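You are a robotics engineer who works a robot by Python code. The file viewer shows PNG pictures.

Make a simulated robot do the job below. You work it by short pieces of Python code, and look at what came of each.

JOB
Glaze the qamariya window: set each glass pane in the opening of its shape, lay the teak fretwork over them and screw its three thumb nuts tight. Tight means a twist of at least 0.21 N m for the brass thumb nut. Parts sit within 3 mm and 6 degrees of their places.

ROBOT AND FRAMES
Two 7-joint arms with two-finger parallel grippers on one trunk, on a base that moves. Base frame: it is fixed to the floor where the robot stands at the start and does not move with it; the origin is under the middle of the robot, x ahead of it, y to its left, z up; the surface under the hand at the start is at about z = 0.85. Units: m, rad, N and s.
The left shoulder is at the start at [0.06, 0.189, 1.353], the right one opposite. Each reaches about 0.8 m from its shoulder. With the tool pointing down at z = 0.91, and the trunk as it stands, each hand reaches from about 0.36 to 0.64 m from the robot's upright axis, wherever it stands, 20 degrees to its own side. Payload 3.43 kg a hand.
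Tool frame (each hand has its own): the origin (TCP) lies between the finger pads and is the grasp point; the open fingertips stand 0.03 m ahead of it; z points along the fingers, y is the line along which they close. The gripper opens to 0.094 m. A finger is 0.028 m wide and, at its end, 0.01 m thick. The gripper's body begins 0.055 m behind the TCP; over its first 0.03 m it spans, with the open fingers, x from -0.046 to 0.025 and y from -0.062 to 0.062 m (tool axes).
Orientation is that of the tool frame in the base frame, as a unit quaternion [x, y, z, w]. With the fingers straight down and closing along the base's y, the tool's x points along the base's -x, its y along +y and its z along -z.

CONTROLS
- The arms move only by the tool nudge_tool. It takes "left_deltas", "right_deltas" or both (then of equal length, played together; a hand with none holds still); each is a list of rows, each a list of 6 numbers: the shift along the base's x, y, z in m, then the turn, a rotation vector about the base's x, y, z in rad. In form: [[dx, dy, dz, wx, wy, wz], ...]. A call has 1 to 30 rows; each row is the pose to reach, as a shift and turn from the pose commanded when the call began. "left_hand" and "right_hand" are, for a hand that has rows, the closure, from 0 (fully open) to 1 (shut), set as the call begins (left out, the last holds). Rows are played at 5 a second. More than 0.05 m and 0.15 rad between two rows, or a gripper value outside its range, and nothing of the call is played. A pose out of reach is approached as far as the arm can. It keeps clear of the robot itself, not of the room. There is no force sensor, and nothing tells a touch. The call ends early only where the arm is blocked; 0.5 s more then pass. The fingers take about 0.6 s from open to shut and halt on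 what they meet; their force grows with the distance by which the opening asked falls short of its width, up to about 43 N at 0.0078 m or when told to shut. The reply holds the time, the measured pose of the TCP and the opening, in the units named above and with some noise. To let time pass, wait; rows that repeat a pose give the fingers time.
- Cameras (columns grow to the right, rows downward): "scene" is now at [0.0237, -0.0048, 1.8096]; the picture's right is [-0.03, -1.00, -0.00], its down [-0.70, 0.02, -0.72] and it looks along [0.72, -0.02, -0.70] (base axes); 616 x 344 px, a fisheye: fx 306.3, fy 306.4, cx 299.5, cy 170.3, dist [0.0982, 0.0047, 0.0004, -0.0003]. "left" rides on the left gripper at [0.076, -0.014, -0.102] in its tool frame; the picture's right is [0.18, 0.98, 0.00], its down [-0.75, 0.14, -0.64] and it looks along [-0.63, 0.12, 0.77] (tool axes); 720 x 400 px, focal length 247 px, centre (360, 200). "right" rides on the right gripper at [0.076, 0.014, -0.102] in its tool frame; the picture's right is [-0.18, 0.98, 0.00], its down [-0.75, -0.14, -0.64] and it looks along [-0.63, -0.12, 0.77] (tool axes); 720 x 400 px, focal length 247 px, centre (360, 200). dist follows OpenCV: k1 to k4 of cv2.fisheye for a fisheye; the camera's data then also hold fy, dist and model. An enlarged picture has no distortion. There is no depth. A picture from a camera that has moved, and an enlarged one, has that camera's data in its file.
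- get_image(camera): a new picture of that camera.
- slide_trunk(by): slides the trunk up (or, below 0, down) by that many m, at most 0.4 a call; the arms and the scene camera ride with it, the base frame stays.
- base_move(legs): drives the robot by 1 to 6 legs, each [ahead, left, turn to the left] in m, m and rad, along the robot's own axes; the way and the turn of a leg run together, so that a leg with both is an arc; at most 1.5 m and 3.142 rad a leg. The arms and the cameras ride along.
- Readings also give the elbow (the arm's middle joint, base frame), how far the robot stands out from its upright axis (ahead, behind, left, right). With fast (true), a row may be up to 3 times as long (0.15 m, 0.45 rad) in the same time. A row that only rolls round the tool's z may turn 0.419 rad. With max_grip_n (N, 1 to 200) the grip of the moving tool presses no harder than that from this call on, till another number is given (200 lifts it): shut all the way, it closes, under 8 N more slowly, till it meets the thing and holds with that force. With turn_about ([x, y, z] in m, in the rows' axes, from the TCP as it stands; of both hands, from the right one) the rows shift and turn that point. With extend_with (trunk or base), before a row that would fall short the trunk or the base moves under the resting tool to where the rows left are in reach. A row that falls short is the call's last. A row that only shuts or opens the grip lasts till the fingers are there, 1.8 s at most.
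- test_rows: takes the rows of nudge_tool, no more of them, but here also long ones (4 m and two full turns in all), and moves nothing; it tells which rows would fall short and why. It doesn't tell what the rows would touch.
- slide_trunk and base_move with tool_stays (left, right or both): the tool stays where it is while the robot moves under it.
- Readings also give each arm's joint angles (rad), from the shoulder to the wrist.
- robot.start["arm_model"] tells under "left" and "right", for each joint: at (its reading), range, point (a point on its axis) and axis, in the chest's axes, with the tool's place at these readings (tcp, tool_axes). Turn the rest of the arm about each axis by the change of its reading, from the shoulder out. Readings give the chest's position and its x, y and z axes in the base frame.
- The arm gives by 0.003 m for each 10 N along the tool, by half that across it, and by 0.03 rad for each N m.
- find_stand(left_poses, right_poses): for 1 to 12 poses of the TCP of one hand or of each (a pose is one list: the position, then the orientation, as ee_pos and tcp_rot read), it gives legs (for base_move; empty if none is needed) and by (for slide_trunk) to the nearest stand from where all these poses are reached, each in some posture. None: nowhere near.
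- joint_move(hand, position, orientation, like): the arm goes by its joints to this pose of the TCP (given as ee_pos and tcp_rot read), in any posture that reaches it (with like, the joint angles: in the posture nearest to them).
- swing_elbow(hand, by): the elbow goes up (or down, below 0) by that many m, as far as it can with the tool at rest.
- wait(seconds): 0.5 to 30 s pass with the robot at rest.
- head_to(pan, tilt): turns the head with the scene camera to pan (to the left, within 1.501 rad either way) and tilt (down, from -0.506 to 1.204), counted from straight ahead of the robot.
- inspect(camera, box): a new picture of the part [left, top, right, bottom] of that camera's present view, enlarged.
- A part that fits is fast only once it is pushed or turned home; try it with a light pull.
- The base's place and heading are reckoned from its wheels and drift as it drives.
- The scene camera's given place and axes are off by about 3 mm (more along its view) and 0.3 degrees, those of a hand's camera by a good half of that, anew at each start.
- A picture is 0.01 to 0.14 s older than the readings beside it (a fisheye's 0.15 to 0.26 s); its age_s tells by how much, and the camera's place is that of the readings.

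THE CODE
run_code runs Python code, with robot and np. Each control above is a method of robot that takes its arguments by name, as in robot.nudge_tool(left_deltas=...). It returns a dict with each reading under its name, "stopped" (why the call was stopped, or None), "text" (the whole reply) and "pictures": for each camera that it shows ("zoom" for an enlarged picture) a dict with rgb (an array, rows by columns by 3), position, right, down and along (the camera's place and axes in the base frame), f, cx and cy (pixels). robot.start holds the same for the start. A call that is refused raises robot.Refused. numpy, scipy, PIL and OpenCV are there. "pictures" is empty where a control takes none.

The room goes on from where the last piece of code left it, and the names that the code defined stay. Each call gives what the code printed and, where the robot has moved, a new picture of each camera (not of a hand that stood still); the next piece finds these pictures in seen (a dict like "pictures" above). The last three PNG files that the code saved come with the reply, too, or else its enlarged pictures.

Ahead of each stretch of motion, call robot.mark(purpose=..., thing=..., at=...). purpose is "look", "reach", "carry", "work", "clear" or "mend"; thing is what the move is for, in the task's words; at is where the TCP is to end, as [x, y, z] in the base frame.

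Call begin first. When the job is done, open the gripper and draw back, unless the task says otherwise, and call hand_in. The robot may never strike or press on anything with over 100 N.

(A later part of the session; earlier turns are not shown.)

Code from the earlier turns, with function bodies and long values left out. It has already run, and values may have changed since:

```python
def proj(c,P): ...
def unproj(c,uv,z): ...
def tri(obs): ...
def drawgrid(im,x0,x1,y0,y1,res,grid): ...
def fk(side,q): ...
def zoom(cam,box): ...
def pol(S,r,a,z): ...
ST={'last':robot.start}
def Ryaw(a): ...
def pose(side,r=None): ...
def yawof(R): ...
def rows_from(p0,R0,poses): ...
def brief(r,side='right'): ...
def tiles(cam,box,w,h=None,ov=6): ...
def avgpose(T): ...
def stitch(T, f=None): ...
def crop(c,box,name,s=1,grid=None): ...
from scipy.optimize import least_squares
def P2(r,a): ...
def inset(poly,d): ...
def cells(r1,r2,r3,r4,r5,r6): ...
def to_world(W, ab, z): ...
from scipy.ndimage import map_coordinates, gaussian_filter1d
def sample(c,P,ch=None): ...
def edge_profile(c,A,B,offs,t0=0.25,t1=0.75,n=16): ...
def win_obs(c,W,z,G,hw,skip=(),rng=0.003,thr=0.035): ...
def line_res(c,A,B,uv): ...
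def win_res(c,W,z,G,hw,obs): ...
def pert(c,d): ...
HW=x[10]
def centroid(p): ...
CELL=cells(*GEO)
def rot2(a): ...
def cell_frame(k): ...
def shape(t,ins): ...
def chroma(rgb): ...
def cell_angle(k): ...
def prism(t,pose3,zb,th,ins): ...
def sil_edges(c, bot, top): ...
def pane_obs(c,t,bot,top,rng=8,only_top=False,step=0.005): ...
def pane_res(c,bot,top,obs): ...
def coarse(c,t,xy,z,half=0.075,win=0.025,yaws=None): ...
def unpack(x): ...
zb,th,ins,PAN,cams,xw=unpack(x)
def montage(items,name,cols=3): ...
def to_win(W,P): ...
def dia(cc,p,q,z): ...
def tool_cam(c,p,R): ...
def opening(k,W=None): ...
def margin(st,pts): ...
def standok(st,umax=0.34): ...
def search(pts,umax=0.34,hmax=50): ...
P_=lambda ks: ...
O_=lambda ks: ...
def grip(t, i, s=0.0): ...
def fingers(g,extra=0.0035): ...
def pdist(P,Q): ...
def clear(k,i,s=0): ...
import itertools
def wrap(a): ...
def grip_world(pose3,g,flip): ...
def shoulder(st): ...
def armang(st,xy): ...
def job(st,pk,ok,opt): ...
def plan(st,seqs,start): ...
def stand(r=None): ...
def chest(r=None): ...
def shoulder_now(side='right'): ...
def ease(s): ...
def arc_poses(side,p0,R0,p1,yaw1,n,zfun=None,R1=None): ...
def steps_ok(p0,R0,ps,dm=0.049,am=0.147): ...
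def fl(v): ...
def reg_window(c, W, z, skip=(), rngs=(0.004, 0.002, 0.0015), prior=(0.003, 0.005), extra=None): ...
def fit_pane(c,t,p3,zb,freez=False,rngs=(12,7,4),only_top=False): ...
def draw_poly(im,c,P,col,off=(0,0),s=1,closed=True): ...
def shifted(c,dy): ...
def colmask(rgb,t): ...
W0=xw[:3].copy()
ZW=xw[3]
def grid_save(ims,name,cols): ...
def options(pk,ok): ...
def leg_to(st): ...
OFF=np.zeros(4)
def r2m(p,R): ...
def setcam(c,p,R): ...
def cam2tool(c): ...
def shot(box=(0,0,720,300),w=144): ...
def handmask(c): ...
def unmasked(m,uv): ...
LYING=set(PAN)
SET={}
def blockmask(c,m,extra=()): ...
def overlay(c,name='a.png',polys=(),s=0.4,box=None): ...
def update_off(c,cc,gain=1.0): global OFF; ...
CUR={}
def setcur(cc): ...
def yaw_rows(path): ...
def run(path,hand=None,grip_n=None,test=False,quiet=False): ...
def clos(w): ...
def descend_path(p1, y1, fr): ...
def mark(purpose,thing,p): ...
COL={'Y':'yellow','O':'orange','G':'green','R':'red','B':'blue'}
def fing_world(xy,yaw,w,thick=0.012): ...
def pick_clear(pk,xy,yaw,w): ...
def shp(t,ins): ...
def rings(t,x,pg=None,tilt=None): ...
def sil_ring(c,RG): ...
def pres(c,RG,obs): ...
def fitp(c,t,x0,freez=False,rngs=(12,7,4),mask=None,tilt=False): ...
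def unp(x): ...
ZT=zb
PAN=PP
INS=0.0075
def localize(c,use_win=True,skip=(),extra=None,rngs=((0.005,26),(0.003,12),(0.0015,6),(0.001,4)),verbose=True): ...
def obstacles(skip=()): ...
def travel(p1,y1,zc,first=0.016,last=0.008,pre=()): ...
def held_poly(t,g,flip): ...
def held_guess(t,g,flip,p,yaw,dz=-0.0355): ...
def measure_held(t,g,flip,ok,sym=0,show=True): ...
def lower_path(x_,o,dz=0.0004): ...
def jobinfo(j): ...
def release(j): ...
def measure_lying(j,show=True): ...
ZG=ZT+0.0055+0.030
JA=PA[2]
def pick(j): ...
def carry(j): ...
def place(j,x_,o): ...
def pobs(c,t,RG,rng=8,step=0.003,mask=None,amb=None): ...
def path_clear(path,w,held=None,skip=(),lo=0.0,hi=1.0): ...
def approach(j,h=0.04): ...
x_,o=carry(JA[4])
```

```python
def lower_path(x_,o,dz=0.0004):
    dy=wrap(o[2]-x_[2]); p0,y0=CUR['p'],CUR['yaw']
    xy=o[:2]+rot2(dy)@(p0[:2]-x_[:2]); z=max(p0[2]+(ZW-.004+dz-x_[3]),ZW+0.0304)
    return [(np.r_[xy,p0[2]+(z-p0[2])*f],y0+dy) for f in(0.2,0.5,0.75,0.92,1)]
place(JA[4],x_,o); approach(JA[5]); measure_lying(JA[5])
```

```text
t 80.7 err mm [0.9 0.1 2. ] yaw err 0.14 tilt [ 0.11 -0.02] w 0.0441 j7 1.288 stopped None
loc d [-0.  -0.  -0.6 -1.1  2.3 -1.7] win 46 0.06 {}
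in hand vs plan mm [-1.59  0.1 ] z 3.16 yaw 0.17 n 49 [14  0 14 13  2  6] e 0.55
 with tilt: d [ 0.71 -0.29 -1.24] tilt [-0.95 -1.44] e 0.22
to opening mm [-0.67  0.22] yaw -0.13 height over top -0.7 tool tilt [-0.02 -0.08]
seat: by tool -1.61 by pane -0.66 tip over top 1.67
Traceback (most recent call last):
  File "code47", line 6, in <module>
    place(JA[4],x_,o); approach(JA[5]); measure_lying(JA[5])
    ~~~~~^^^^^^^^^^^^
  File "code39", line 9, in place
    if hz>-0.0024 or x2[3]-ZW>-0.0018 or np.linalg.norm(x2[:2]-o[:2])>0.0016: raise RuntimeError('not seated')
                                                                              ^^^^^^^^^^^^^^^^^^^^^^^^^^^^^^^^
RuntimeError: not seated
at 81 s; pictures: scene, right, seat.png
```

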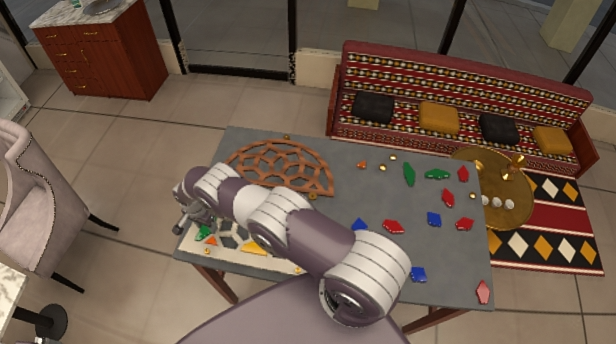

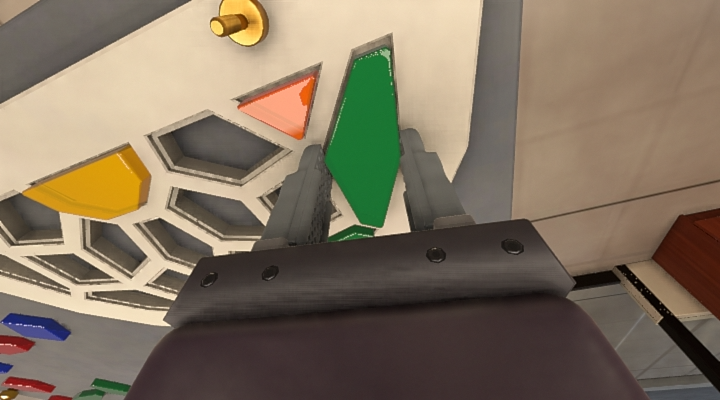

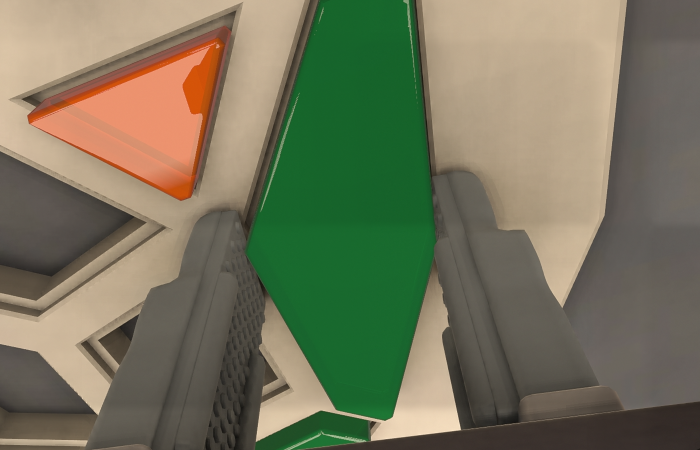

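```python
cc=ST['cc']; xt=ST['heldt']; print(xt, (xt[:2]-o[:2])*1000, (xt[3]-ZW)*1000, np.degrees(xt[4:]))
RG=rings('G',xt,tilt=xt[4:]); print('corner heights',((RG[0,:,2]-ZW)*1000).round(1))
print('gaps to wall',[round(1000*float(min(((RG[1,:,:2]-A)@np.array([-(B-A)[1],(B-A)[0]])/np.linalg.norm(B-A)))),2) for Q in [to_world(W0,inset(CELL['G162'],0.0065),0)[:,:2]] for A,B in zip(Q,np.roll(Q,-1,0))])
ims=[]
for P in [(RG[1,1]+RG[1,2])/2,(RG[1,4]+RG[1,5])/2,RG[1,0],RG[1,3]]:
    u=proj(cc,P); b=[u[0]-170,u[1]-130,u[0]+170,u[1]+130]
    ims.append(overlay(cc,None,[],2,b))
grid_save(ims,'a.png',2)
```

```text
[ 0.55703203  0.27831153  1.04879706  0.86202807 -0.01654082 -0.02514553] [ 1.38080072 -0.50979541] -1.900262643607098 [-0.94771931 -1.44073246]
corner heights [-1.9 -0.4 -0.2 -1.9 -3.6 -3.4]
gaps to wall [0.72, -0.26, 0.56, 0.98, 2.5, 1.77]
at 81 s; pictures: a.png
```

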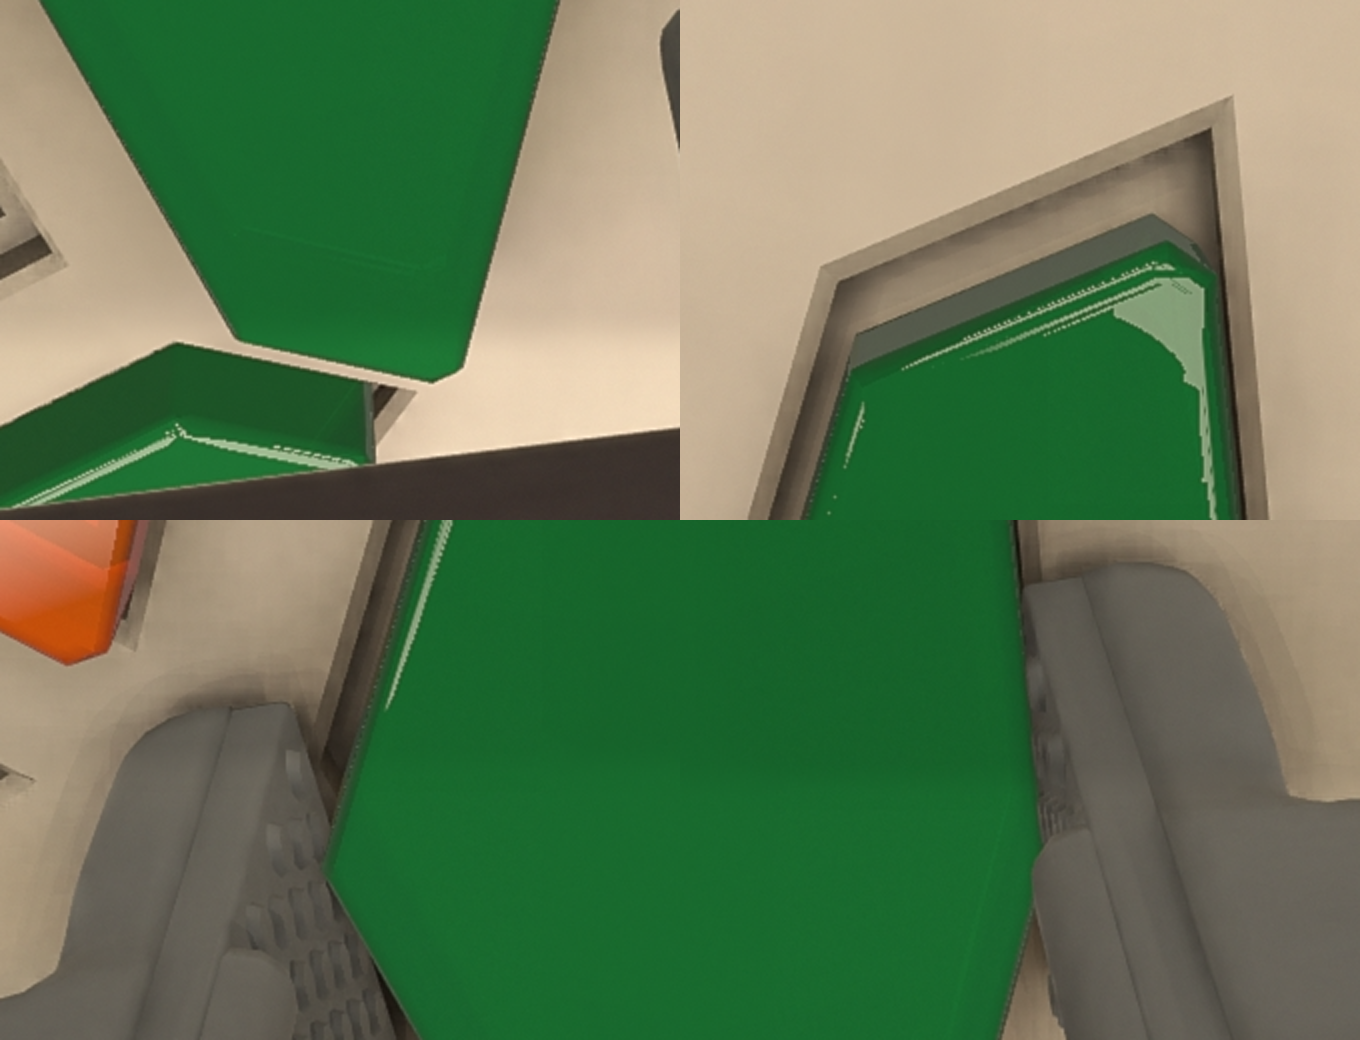

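```python
mark('mend','green glass pane',CUR['p']+[-.0014,.0006,-.001])
run([(CUR['p']+[-.0014,.0006,0],CUR['yaw'])]*2)
pk,ok,g,flip,sym=jobinfo(JA[4]); x2,o=measure_held('G',g,flip,ok,sym,show=False)
def seat_report(ok,xt,o):
    RG=rings(ok[0],xt,tilt=xt[4:]); Q=to_world(W0,inset(CELL[ok],0.0065),0)[:,:2]
    gaps=[round(1000*float(min(((RG[1,:,:2]-A)@np.array([-(B-A)[1],(B-A)[0]])/np.linalg.norm(B-A)))),2) for A,B in zip(Q,np.roll(Q,-1,0))]
    hs=((RG[0,:,2]-ZW)*1000).round(1); print('corner heights',hs,'gaps to wall',gaps,'tip',round((CUR['p'][2]-.03-ZW)*1000,2)); return hs,gaps
seat_report(ok,ST['heldt'],o)
cc=ST['cc']; RG=rings('G',ST['heldt']); ims=[]
for P in [(RG[1,1]+RG[1,2])/2,(RG[1,4]+RG[1,5])/2]:
    u=proj(cc,P); ims.append(overlay(cc,None,[],2,[u[0]-170,u[1]-130,u[0]+170,u[1]+130]))
grid_save(ims,'a.png',2)
```

```text
t 81.3 err mm [ 0.3 -1.9 -0.3] yaw err -0.17 tilt [-0.09  0.13] w 0.0441 j7 1.288 stopped None
loc d [ 0.2  1.6 -0.5 -1.9  1.9  0. ] win 41 0.1 {}
in hand vs plan mm [-0.83  0.11] z 2.1 yaw -0.01 n 59 [14  0 14 13  0 18] e 0.3
 with tilt: d [ 0.26 -0.34 -0.76] tilt [-2.   -0.12] e 0.12
to opening mm [-0.32  0.36] yaw 0.22 height over top -2.6 tool tilt [-0.2   0.03]
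corner heights [-2.6 -2.2 -2.6 -3.9 -4.7 -4.2] gaps to wall [0.23, 0.0, 1.19, 1.23, 1.8, 1.02] tip 0.83
at 81 s; pictures: scene, a.png
```

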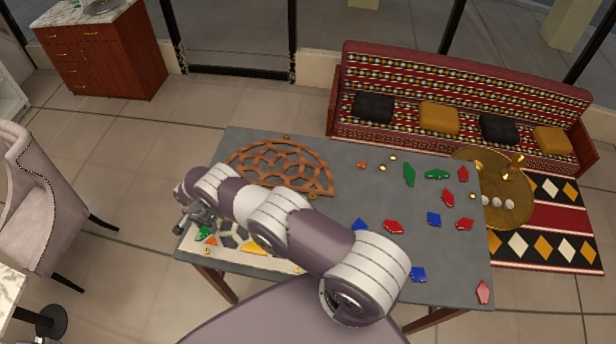

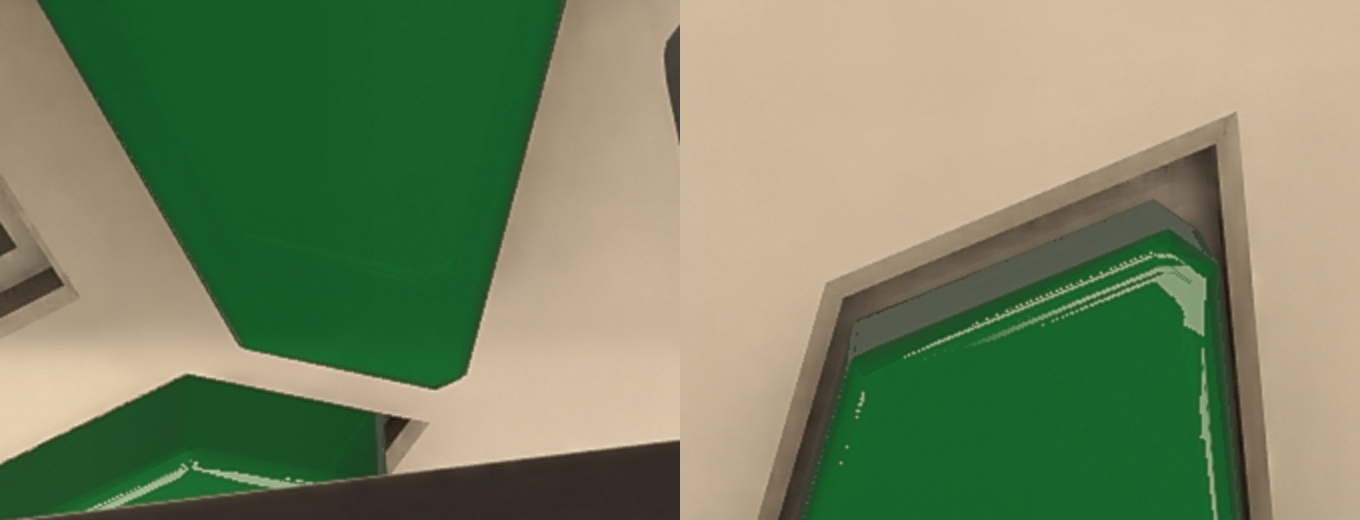

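```python
def place(j,x_,o):
    pk,ok,g,flip,sym=jobinfo(j); xt=ST['heldt']
    if np.degrees(np.linalg.norm(xt[4:]))<1.0: x_=np.r_[(x_[:4]+xt[:4])/2,0,0]
    rel=x_[3]-CUR['p'][2]; path=lower_path(x_,o); run(path)
    x2,o=measure_held(pk[0],g,flip,ok,sym,show=False)
    hz=CUR['p'][2]+rel-ZW; print('tracking error',((CUR['p']-path[-1][0])*1000).round(2),round(np.degrees(wrap(CUR['yaw']-path[-1][1])),2))
    print('seat: by tool',round(hz*1000,2),'by pane',round((x2[3]-ZW)*1000,2)); seat_report(ok,ST['heldt'],o)
    u=proj(ST['cc'],np.r_[o[:2],ZW]); overlay(ST['cc'],'seat.png',[],0.4,[u[0]-700,u[1]-600,u[0]+700,u[1]+450])
    if hz>-0.0022 or x2[3]-ZW>-0.0018 or np.linalg.norm(x2[:2]-o[:2])>0.0016: raise RuntimeError('not seated')
    release(j)
release(JA[4]); approach(JA[5]); measure_lying(JA[5])
```

```text
t 81.8 err mm [-0.3  0.2 -0.3] yaw err -0.00 tilt [-0.23  0.04] w 0.0488 j7 1.286 stopped None
Traceback (most recent call last):
  File "code50", line 12, in <module>
    release(JA[4]); approach(JA[5]); measure_lying(JA[5])
                    ~~~~~~~~^^^^^^^
  File "code45", line 5, in approach
    path=travel(np.r_[xy,ZG+h],yw,0.95,first=first if CUR['p'][2]<0.93 else 0); pc=path_clear(path,ST['last']['right_width'],lo=1/len(path))
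  File "code33", line 61, in travel
    raise RuntimeError('too long')
RuntimeError: too long
at 82 s; pictures: scene, right
```

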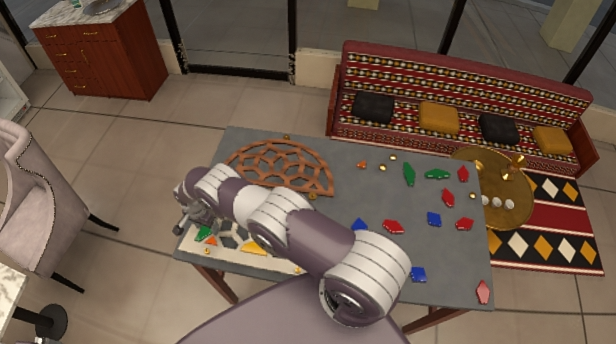

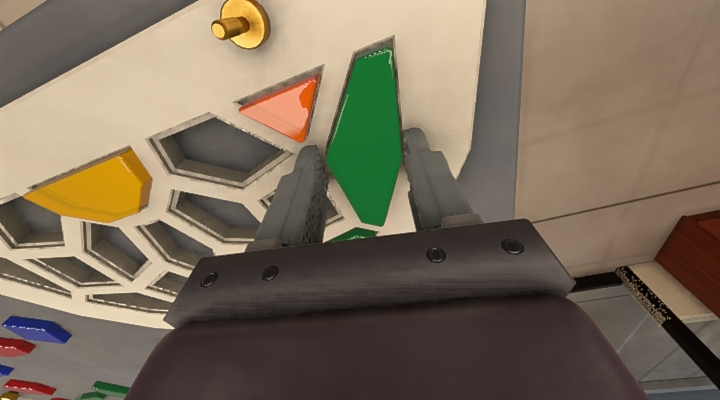

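```python
def travel(p1,y1,zc,first=0.016,last=0.008,pre=(),vmax=0.046,wmax=0.145,rmin=0.30):
    p0,y0=CUR['p'],CUR['yaw']; S,h=shoulder_now(); S=S+OFF[:2]
    f=lambda p:(np.hypot(*(p[:2]-S)),h+wrap(np.arctan2(p[1]-S[1],p[0]-S[0])-h))
    (r0,a0),(r1,a1)=f(p0),f(p1); y0=a0+wrap(y0-a0); y1=a1+wrap(y1-a1)
    ss=np.linspace(0,1,201); rm=(r0+r1)/2; dip=max(0,min(rm*(1-np.cos((a1-a0)/2))*0.9,rm-rmin))
    rr=r0+(r1-r0)*ss-dip*4*ss*(1-ss); aa=a0+(a1-a0)*ss; XY=S+np.c_[rr*np.cos(aa),rr*np.sin(aa)]
    L=np.r_[0,np.cumsum(np.linalg.norm(np.diff(XY,axis=0),axis=1))]; L/=max(L[-1],1e-9)
    for n in range(5,30-len(pre)):
        k=np.arange(1,n+1); v=np.minimum(1,np.minimum((k-0.5)/3,(n-k+0.4)/3.5)); prog=np.cumsum(v)/v.sum()
        path=[(p0+[0,0,first],y0)] if first else []; z0=p0[2]+first
        for k,u in zip(k,prog):
            s=np.interp(u,L,ss)
            z=min(z0+0.02*k,zc,p1[2]+last*(n-k>0)+0.017*max(0,n-k-1)); z=max(z,min(z0,p1[2])) if k<n else p1[2]
            path.append((np.r_[np.interp(s,ss,XY[:,0]),np.interp(s,ss,XY[:,1]),z],y0+(y1-y0)*u))
        q=[(p0,y0)]+path
        if all(np.linalg.norm(b[0]-a[0])<0.0495 and np.linalg.norm(b[0][:2]-a[0][:2])<vmax and abs(b[1]-a[1])<wmax for a,b in zip(q,q[1:])): return list(pre)+path
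    raise RuntimeError('too long')
approach(JA[5]); measure_lying(JA[5])
```

```text
R4 26 rows; clearance {}
t 88.2 err mm [-0.8 -1.1 -1.8] yaw err -0.26 tilt [0.12 0.11] w 0.0488 j7 -1.328 stopped None
loc d [-1.  -1.7 -1.2  1.   0.9  6.2] win 0 None {'R4': (18, 0.13), 'B2': (23, 0.16)}
pane vs map mm [-0.04  0.04] yaw 0.15 [14 14  0  2  1] e 0.09 | free z -1.69 0.11
at 88 s; pictures: scene, right, a.png
```

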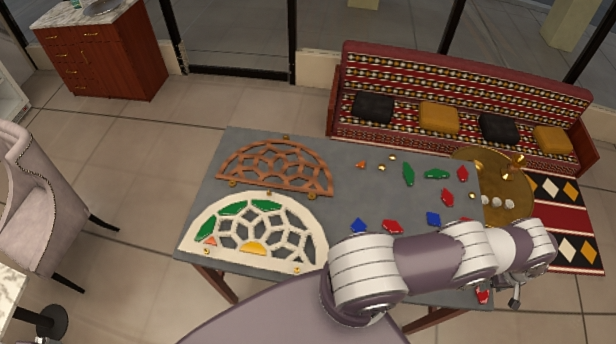

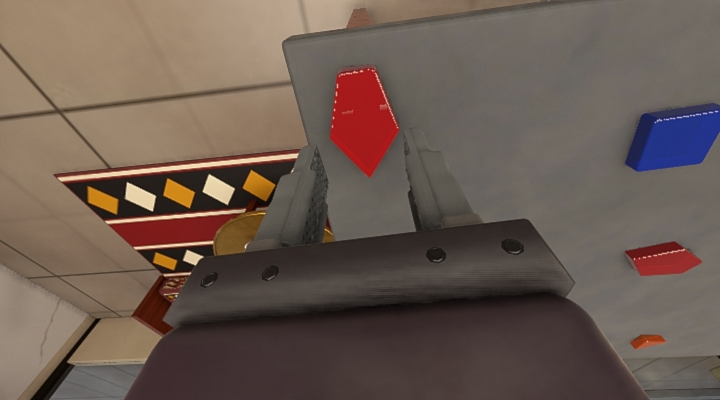

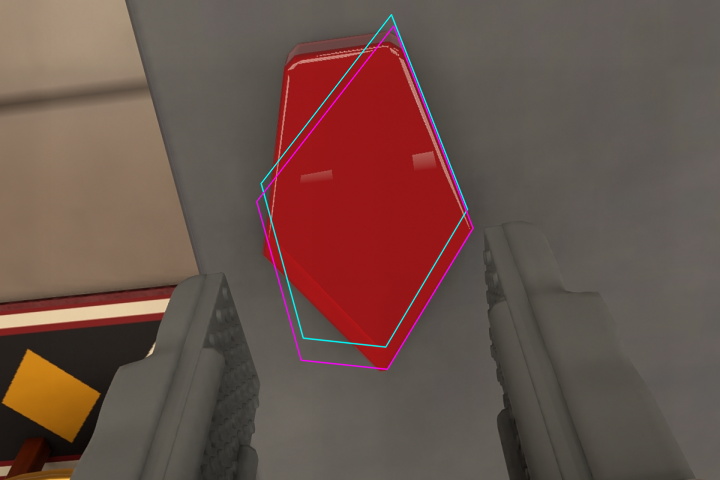

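```python
cc=ST['cc']; p=coarse(cc,'R',PAN['R4'][:2],ZT+.010); print(p[:2],np.degrees(p[2])); PAN['R4']=p
measure_lying(JA[5])
st=np.r_[stand()]
for opt in options('R4','R162'):
    p1_,j1,a1,p2_,j2,a2=job(st,'R4','R162',opt); print(opt,np.degrees([j1+a1,j2+a2,j1,j2]).round(0))
print(np.degrees(CUR['yaw']))
_=overlay(cams['S2'],'b.png',[(rings(k[0],np.r_[PAN[k],ZT])[2],(255,255,255)) for k in LYING],1.0,[980,180,1760,900])
```

```text
[ 0.29879995 -0.62971891] 348.0
loc d [-1.3 -0.3  0.  -2.9  1.3  4. ] win 0 None {'R4': (28, 1.61), 'B2': (23, 0.44)}
pane vs map mm [-0.23 -0.13] yaw 1.21 [14 15 15 14] e 0.1 | free z -0.06 0.13
(3, 0, 0, 0) [-173. -102.  -88. -153.]
(3, 0, 0, 1) [ 7. 78. 92. 27.]
-7.57477464473394
at 88 s; pictures: a.png, b.png
```

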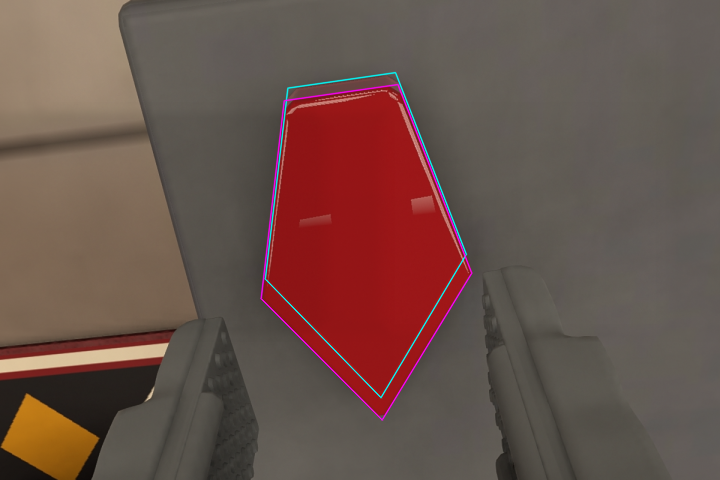

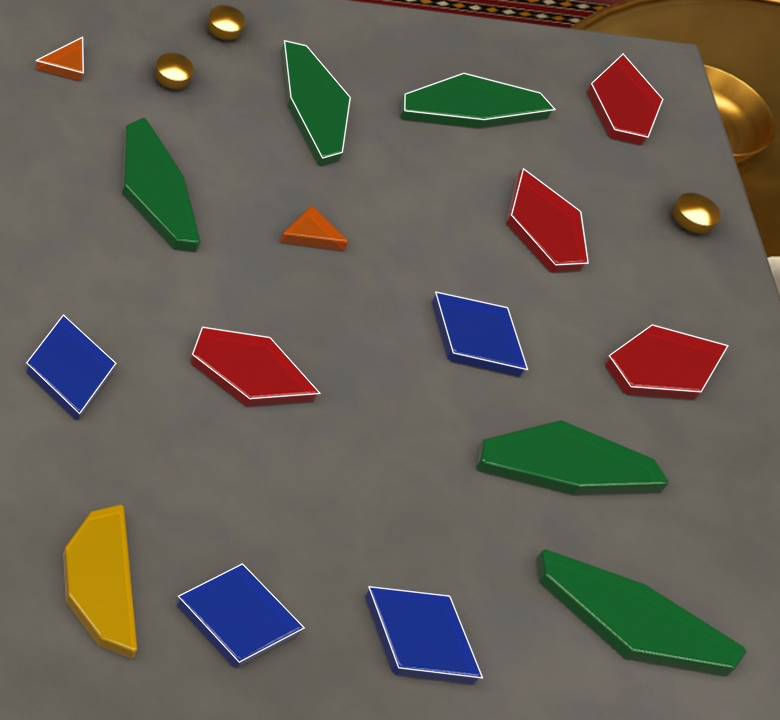

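```python
seqs2=[[('R4','R162'),('R1','R126')]+list(zip(bs,os_)) for bs in itertools.permutations(['B1','B2']) for os_ in itertools.permutations(['B144','B108'])]
P2_=plan(stand(),seqs2,(CUR['p'][:2],CUR['yaw']))
for w in P2_[2]: print(w)
assert P2_[2][0][2]==(3,0,0,1)
JA=JA[:5]+P2_[2]
pick(JA[5]); x_,o=carry(JA[5])
```

```text
('R4', 'R162', (3, 0, 0, 1), 7, 78, 92, 27)
('R1', 'R126', (3, 0, 0, 1), -102, 42, -66, -1)
('B1', 'B108', (1, 0, 1, 1), 35, 57, 85, 21)
('B2', 'B144', (0, 0, 1, 0), 82, 171, 146, 124)
finger gaps {'R4': 7.5}
t 89.5 err mm [1.  0.2 0.4] yaw err 0.17 tilt [ 0.12 -0.11] w 0.0629 j7 -1.604 stopped None
t 90.9 err mm [ 0.9 -0.2  0.6] yaw err 0.05 tilt [0.22 0.13] w 0.0473 j7 -1.609 stopped None
width 0.0473 expected 0.048
R162 25 rows; clearance {}
t 97.0 err mm [2.8 2.3 1.2] yaw err 0.18 tilt [ 0.07 -0.09] w 0.0473 j7 -0.466 stopped None
loc d [ 0.9 -0.7  0.7 -2.5  0.7 -0.8] win 23 0.03 {}
in hand vs plan mm [0.01 0.08] z -0.91 yaw -0.28 n 37 [14 12  8  3] e 0.18
 with tilt: d [-0.04 -0.05  0.15] tilt [-0.17  0.27] e 0.11
to opening mm [-3.6  -1.39] yaw 0.14 height over top 14.8 tool tilt [ 0.03 -0.23]
at 97 s; pictures: scene, right, a.png
```

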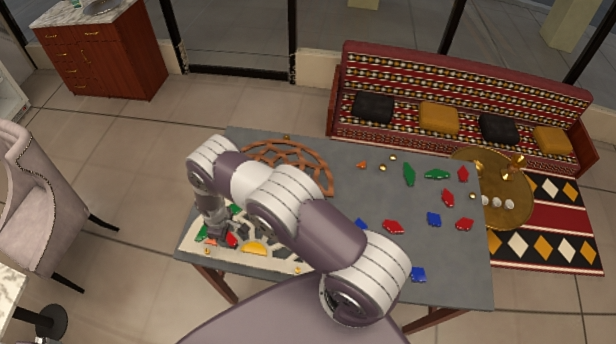

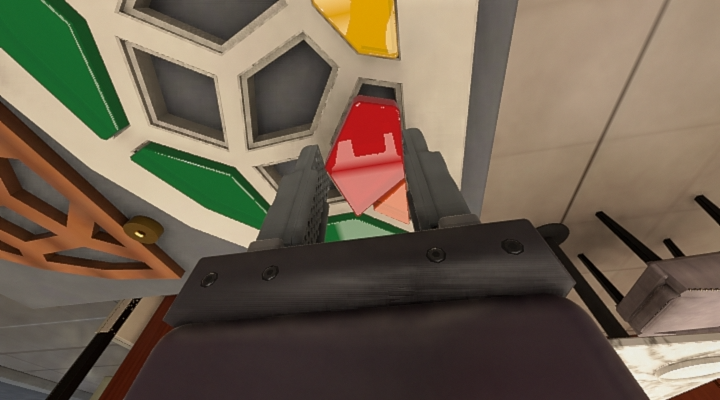

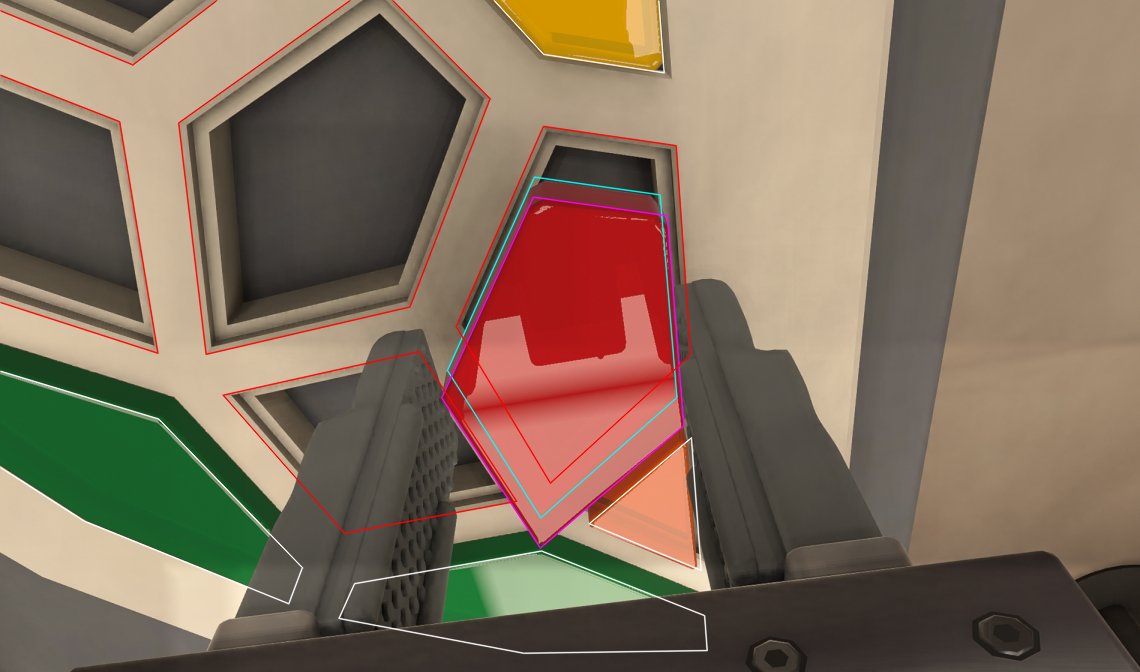

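```python
place(JA[5],x_,o); approach(JA[6]); measure_lying(JA[6])
```

```text
t 98.2 err mm [-1.6 -1.1  0.5] yaw err -0.09 tilt [-0.02 -0.16] w 0.0473 j7 -0.461 stopped None
loc d [ 1.2  0.7 -0.1 -1.8 -0.6 -0.5] win 19 0.01 {}
in hand vs plan mm [ 0.29 -0.04] z -1.21 yaw -0.2 n 51 [14 12 15  3  7] e 0.33
 with tilt: d [-0.12 -0.28  0.55] tilt [-0.88  0.13] e 0.12
to opening mm [0.15 0.3 ] yaw 0.06 height over top -3.7 tool tilt [ 0.02 -0.27]
tracking error [-0.34 -0.58  0.3 ] -0.12
seat: by tool -3.3 by pane -3.67
corner heights [-2.6 -3.1 -3.8 -3.4 -2.7] gaps to wall [0.77, 1.29, 1.41, 0.86, 0.4] tip 3.03
t 98.8 err mm [-0.7 -0.4 -0.9] yaw err 0.11 tilt [-0.19 -0.31] w 0.0523 j7 -0.459 stopped None
R1 26 rows; clearance {}
Traceback (most recent call last):
  File "code54", line 1, in <module>
    place(JA[5],x_,o); approach(JA[6]); measure_lying(JA[6])
                       ~~~~~~~~^^^^^^^
  File "code45", line 9, in approach
    mark('reach',COL[pk[0]]+' glass pane',np.r_[xy,ZG]); run(path,test=True)
                                                         ~~~^^^^^^^^^^^^^^^^
  File "code30", line 22, in run
    if 'every row' not in t: raise RuntimeError(t)
                             ^^^^^^^^^^^^^^^^^^^^^
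RuntimeError: right hand would fall short: row 26 (row 26: joint 7 at its end (1 is at the shoulder); short by 0.003 m and 1.99 rad; another posture of the arm reaches the last pose; with extend_with the robot looks for a place from which the rows are in reach)
at 99 s; pictures: scene, right, seat.png
```

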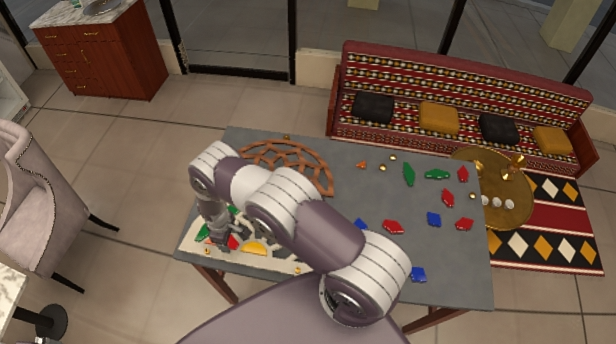

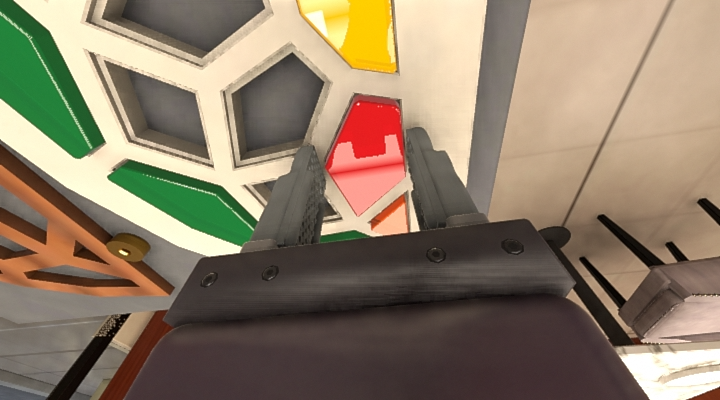

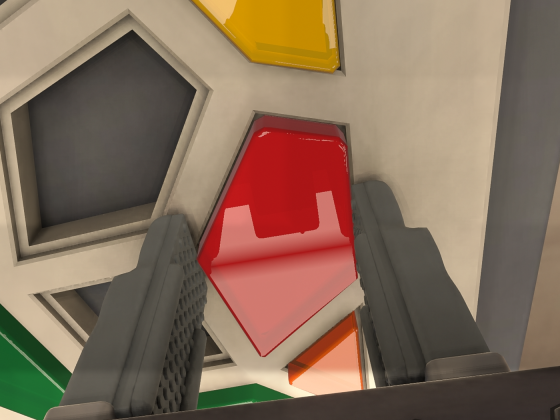

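```python
def yaw_rows(path):
    out=[]; yp=CUR['yaw']; acc=0
    for p,y in path:
        d=np.array(p)-CUR['p']; d[:2]=rot2(-OFF[3])@d[:2]; acc+=wrap(y-yp); yp=y
        out.append(fl(list(d)+[0,0,acc]))
    return out
approach(JA[6]); measure_lying(JA[6])
```

```text
R1 26 rows; clearance {}
t 105.3 err mm [-0.1 -1.2 -0.1] yaw err 0.14 tilt [0. 0.] w 0.0523 j7 1.131 stopped None
loc d [-1.5 -0.6 -0.5  1.4  1.1 -1.3] win 0 None {'G3': (38, 0.53), 'R1': (38, 0.34), 'G2': (27, 0.59), 'B1': (36, 0.51), 'B2': (10, 0.14)}
pane vs map mm [0.04 0.05] yaw -0.04 [14 15 15 14  7] e 0.23 | free z -0.0 0.24
at 105 s; pictures: scene, right, a.png
```

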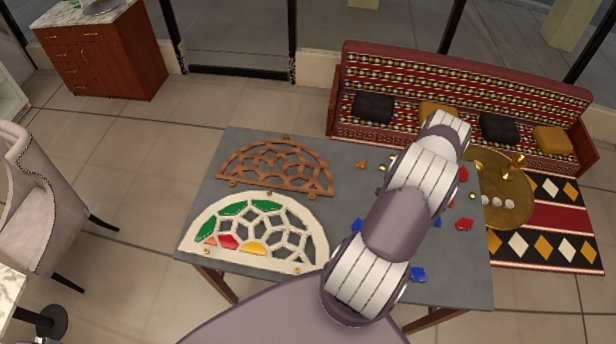

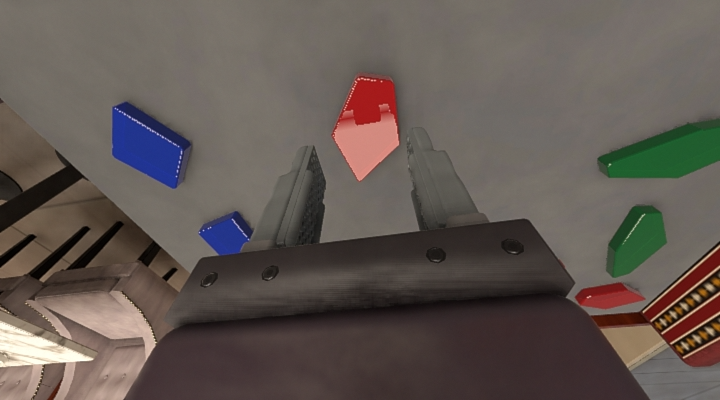

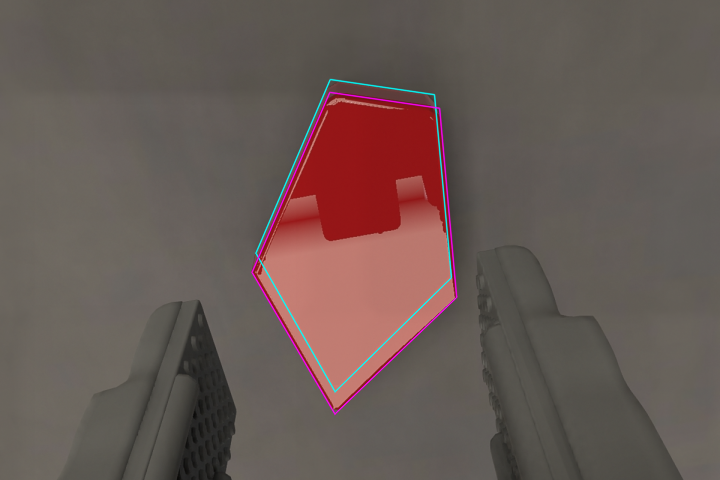

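```python
def outline(ap,b0):
    N=[P2(1,a) for a in range(9,180,18)]+[np.array([0,-1.])]; d=[ap]*10+[b0]
    return np.array([np.linalg.solve(np.array([N[i-1],N[i]]),[d[i-1],d[i]]) for i in range(11)])[::-1]   # clockwise: 'inward' normal points out of the slab
OUT=[0.2475,0.036]
def polys_now(OUT_=None):
    P={k:inset(CELL[k],HW) for k in CELL}; P['out']=outline(*(OUT_ or OUT)); return P
WP=polys_now()
def win_obs2(c,rng=0.003,thr=0.035,keys_=None,mask=None,WP_=None):
    WP_=WP_ or WP; obs=[]; offs=np.arange(-rng-0.0016,rng+0.0006,0.00005)
    for k in (keys_ or WP_):
        poly=to_world(W0,WP_[k],ZW)
        for i in range(len(poly)):
            A,B=poly[i],poly[(i+1)%len(poly)]; L=np.linalg.norm(B-A); m=min(0.3,0.005/L); ns=max(1,int(round(L*(1-2*m)/0.015))); ts=np.linspace(m,1-m,ns+1)
            for t0,t1 in zip(ts,ts[1:]):
                E=np.array([A+(B-A)*t0,A+(B-A)*(t0+t1)/2,A+(B-A)*t1])
                if ((E-c['position'])@c['along']).min()<0.04: continue
                if mask is not None and not all(unmasked(mask,u) for u in proj(c,E)): continue
                pr,sd,sl,M,nr=edge_profile(c,A,B,offs,t0,t1,n=12)
                px=np.linalg.norm(proj(c,M+nr*0.001)-proj(c,M))
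                if px<1.2: continue
                g=pr.mean(1); base=g[:24].mean()
                if base<95 or g[:24].std()>2.5 or pr[:24,0].mean()<pr[:24,2].mean()+10 or pr[:24,2].mean()<0.55*pr[:24,0].mean(): continue
                dg=-np.gradient(gaussian_filter1d(g,max(1.0,0.6/px/0.05))); wj=max(3,int(1.5/px/0.05))
                drop=np.r_[np.zeros(wj),g[:-2*wj]-g[2*wj:],np.zeros(wj)]
                idx=np.where(drop[24:]>base*thr)[0]
                if len(idx)==0: continue
                j=idx[0]+24
                while j+1<len(g)-1 and dg[j+1]>dg[j]: j+=1
                while j>1 and dg[j-1]>dg[j]: j-=1
                if j>=len(g)-3 or j<24: continue
                den=dg[j-1]-2*dg[j]+dg[j+1]; o_=offs[j]+(0.00005*0.5*(dg[j-1]-dg[j+1])/den if den<0 else 0)
                obs.append(dict(k=k,i=i,uv=proj(c,M+nr*o_),off=o_,A=A,B=B))
    return obs
def wres(c,obs): return line_res(c,np.array([o['A'] for o in obs]),np.array([o['B'] for o in obs]),np.array([o['uv'] for o in obs]))
for it in range(3):
    ob=[o for v in ['L1','R1','G0'] for o in win_obs2(cams[v],rng=[0.005,0.002,0.0012][it],keys_=['out'],WP_=polys_now())]
    bot=[o['off'] for o in ob if abs(to_win(W0,o['A'])[1]-to_win(W0,o['B'])[1])<1e-6]; arc=[o['off'] for o in ob if abs(to_win(W0,o['A'])[1]-to_win(W0,o['B'])[1])>=1e-6]
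    OUT=[OUT[0]+float(np.median(arc)),OUT[1]+float(np.median(bot))]; print(OUT,len(arc),len(bot),np.percentile(arc,[10,25,75,90]).round(5),np.percentile(bot,[10,25,75,90]).round(5))
WP=polys_now(); WINPOLY=outline(OUT[0]+.002,OUT[1]+.002)[::-1]
def localize(c,use_win=True,skip=(),extra=None,rngs=((0.005,26),(0.003,12),(0.0015,6),(0.0008,4)),verbose=True):
    d=np.zeros(6); hm=handmask(c)
    for it,(rg,rp) in enumerate(rngs):
        cc=pert(c,d); vis_=[np.vstack(prism(k[0],p,ZW,.008,INS)) for k,p in SET.items()]
        bm=blockmask(cc,hm,[P for P in vis_ if ((P-cc['position'])@cc['along']).min()>0.01])
        if extra is not None: bm=bm|extra
        ob=win_obs2(cc,rng=rg,mask=bm) if use_win else []
        po={}
        for k in LYING:
            if k in skip: continue
            RG=rings(k[0],np.r_[PAN[k],ZT]); dd=RG.mean((0,1))-cc['position']
            if dd@cc['along']<0.05 or np.linalg.norm(dd)>0.42: continue
            o=pobs(cc,k[0],RG,rng=rp,step=0.005,mask=bm)
            if len(o)>5: po[k]=(RG,o)
        def f(d):
            cc=pert(c,d); out=[2*wres(cc,ob)] if ob else []
            out+=[0.35*pres(cc,*v) for v in po.values()]
            return np.concatenate(out+[0.3*d/np.array([.005]*3+[.002,.002,.005])])
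        s=least_squares(f,d,loss='soft_l1' if it<2 else 'cauchy',f_scale=0.6,x_scale=0.001); d=s.x
    cc=pert(c,d); cc['hm']=hm; cc['ob']=ob
    e=np.percentile(abs(wres(cc,ob)),[50,80]).round(2) if ob else None
    if verbose: print('loc d',(d*1000).round(1),'win',len(ob),e,{k:(len(v[1]),round(float(np.median(abs(pres(cc,*v)))),2)) for k,v in po.items()})
    return cc
pick(JA[6]); x_,o=carry(JA[6])
```

```text
[0.24504609979354483, 0.0320955764949811] 77 48 [-0.00264 -0.0026  -0.00235 -0.00223] [-0.00392 -0.00392 -0.00389 -0.00124]
[0.24505650674671098, 0.032088663494088183] 78 45 [-0.00018 -0.00015  0.0001   0.00021] [-0.00004 -0.00002  0.00001  0.00002]
[0.24505699702280934, 0.03208579788910812] 77 41 [-0.00019 -0.00016  0.00009  0.00021] [-0.00002 -0.00001  0.00001  0.00002]
finger gaps {'R1': 7.5}
t 106.6 err mm [0.1 2.  0.1] yaw err 0.17 tilt [0. 0.] w 0.0634 j7 1.141 stopped None
t 108.1 err mm [0.1 1.6 0.6] yaw err 0.08 tilt [-0.23  0.1 ] w 0.0474 j7 1.148 stopped None
width 0.0474 expected 0.048
R126 22 rows; clearance {}
t 113.6 err mm [1.5 0.3 0.2] yaw err 0.06 tilt [ 0.08 -0.21] w 0.0474 j7 0.024 stopped None
loc d [ 0.3  1.1  0.5 -1.1  1.1  0.6] win 72 [0.12 0.25] {}
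in hand vs plan mm [-0.11  0.01] z -0.04 yaw -0.35 n 43 [14 12 14  3] e 0.13
 with tilt: d [ 0.01 -0.02  0.08] tilt [-0.28  0.16] e 0.07
to opening mm [-1.61 -1.27] yaw 0.25 height over top 14.5 tool tilt [ 0.02 -0.28]
at 114 s; pictures: scene, right, a.png
```

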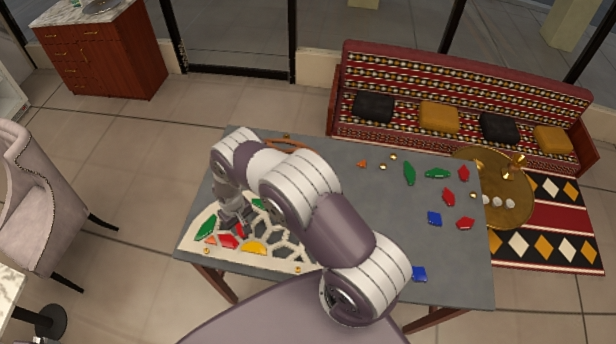

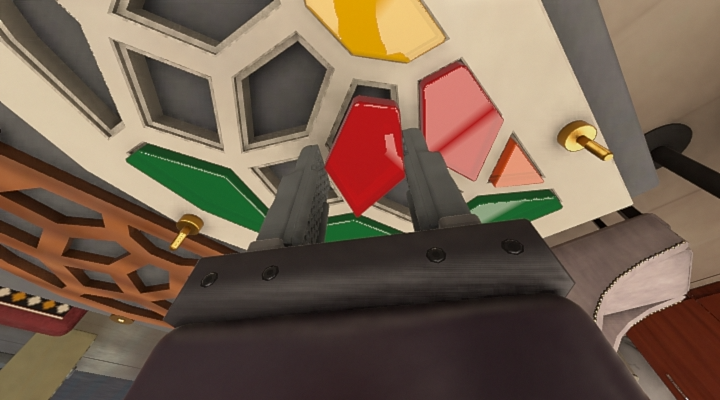

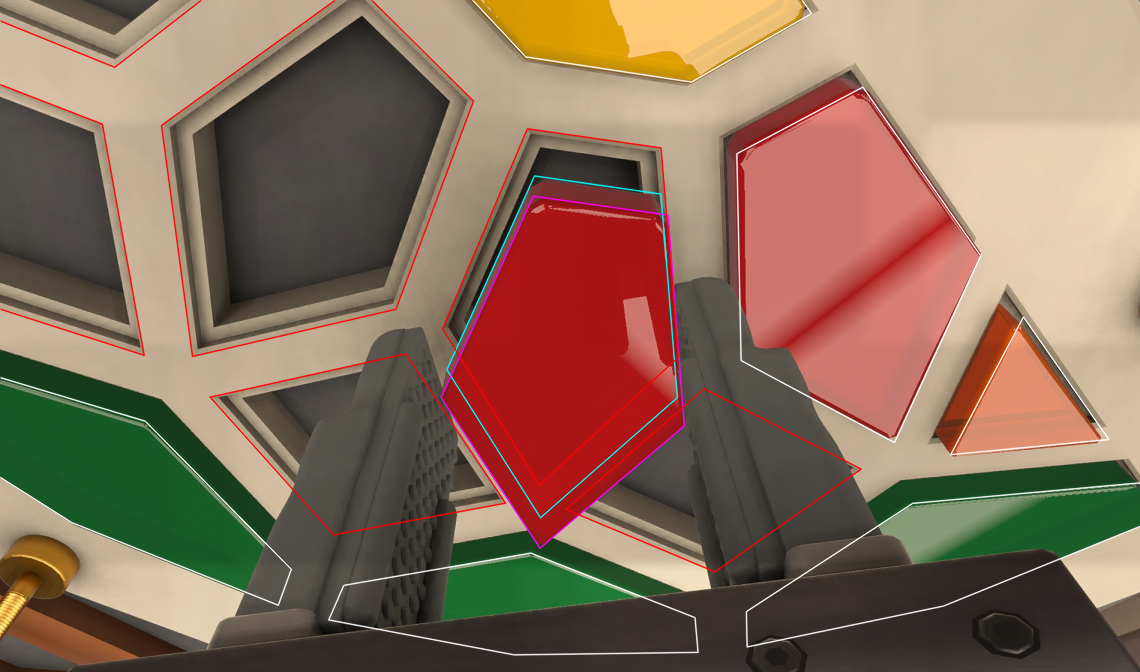

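```python
place(JA[6],x_,o); approach(JA[7]); measure_lying(JA[7])
```

```text
t 114.9 err mm [-1.7  1.1  0.7] yaw err -0.31 tilt [ 0.08 -0.21] w 0.0474 j7 0.03 stopped None
loc d [ 1.6 -0.9 -0.5 -1.1  0.7  0.5] win 63 [0.11 0.39] {}
in hand vs plan mm [-0.02 -0.02] z -0.09 yaw -0.35 n 44 [14 12 15  3] e 0.08
 with tilt: d [ 0.04 -0.01 -0.  ] tilt [-0.28 -0.04] e 0.04
to opening mm [ 0.04 -0.19] yaw 0.29 height over top -3.6 tool tilt [ 0.04 -0.28]
tracking error [-0.14  0.14  0.1 ] -0.28
seat: by tool -3.5 by pane -3.59
corner heights [-3.5 -3.5 -3.7 -3.7 -3.6] gaps to wall [1.15, 0.94, 0.8, 0.74, 1.05] tip 2.0
t 115.7 err mm [-0.2  1.5 -1.2] yaw err 0.60 tilt [ 0.13 -0.32] w 0.0526 j7 0.026 stopped None
B1 16 rows; clearance {}
t 119.9 err mm [-1.5 -2.2 -0.1] yaw err 0.14 tilt [-0.07 -0.14] w 0.0526 j7 -1.508 stopped None
loc d [-1.2  0.2  0.5 -1.6  0.4 -0.6] win 17 [0.08 0.12] {'B4': (36, 0.51), 'B1': (36, 0.25), 'B2': (30, 0.36)}
pane vs map mm [-0.03  0.03] yaw 0.12 [15 15 15 15] e 0.3 | free z 0.25 0.22
at 120 s; pictures: scene, right, seat.png, a.png
```

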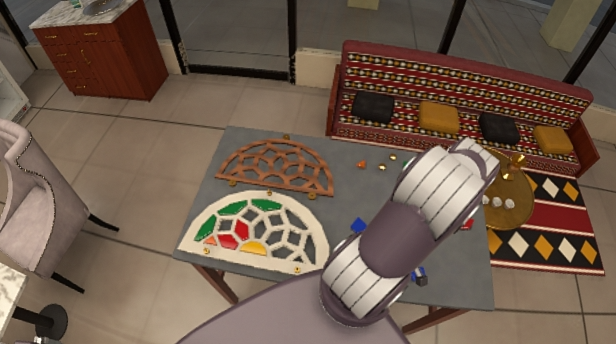

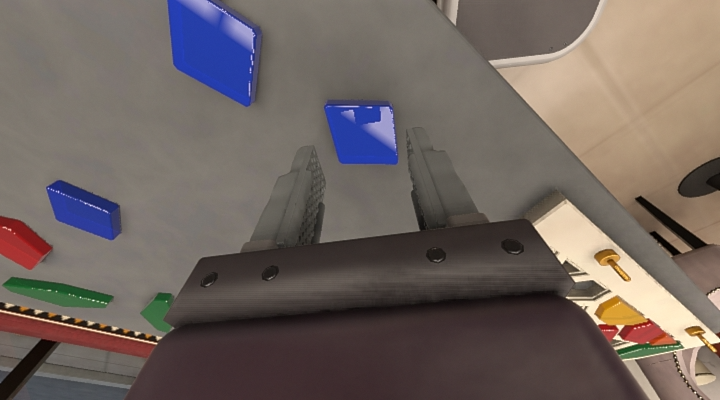

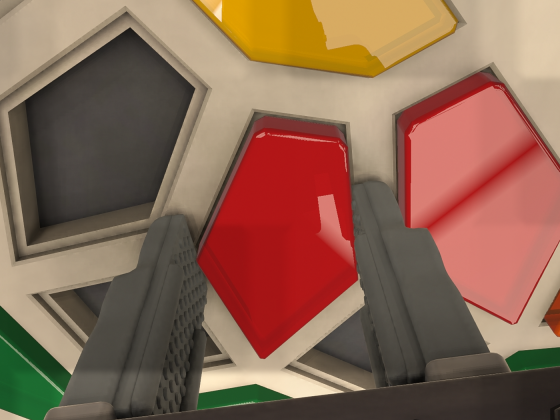

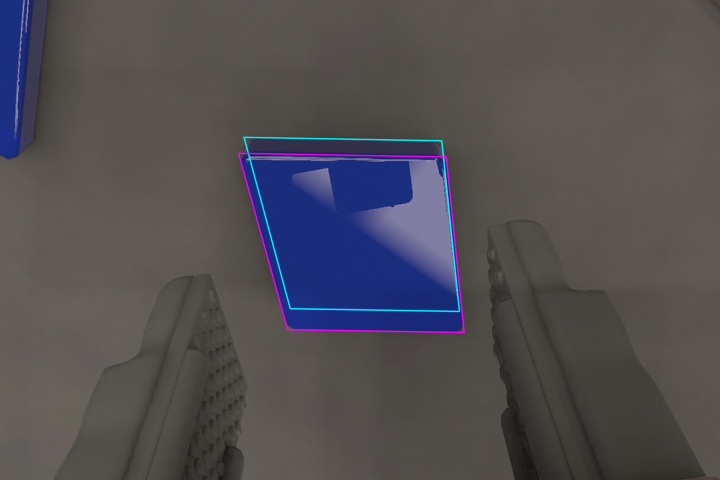

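```python
pick(JA[7]); x_,o=carry(JA[7])
```

```text
finger gaps {'B1': 7.5}
t 121.3 err mm [ 1.4  2.2 -1. ] yaw err 0.01 tilt [-0.07 -0.14] w 0.0603 j7 -1.491 stopped None
t 122.5 err mm [ 1.3  2.  -1. ] yaw err 0.01 tilt [-0.11 -0.03] w 0.0451 j7 -1.492 stopped None
width 0.0451 expected 0.0455
B108 16 rows; clearance {}
t 126.7 err mm [ 2.6  2.7 -2. ] yaw err -0.12 tilt [0. 0.] w 0.0451 j7 -0.358 stopped None
loc d [ 0.8 -0.5  1.  -3.1 -0.4  0.1] win 49 [0.09 0.23] {}
in hand vs plan mm [ 0.66 -0.26] z -0.0 yaw -0.36 n 18 [15  0  0  3] e 0.19
 with tilt: d [-0.02  0.02 -0.  ] tilt [0.03 0.06] e 0.19
to opening mm [-3.99 -2.3 ] yaw 0.47 height over top 12.9 tool tilt [ 0.02 -0.18]
at 127 s; pictures: scene, right, a.png
```

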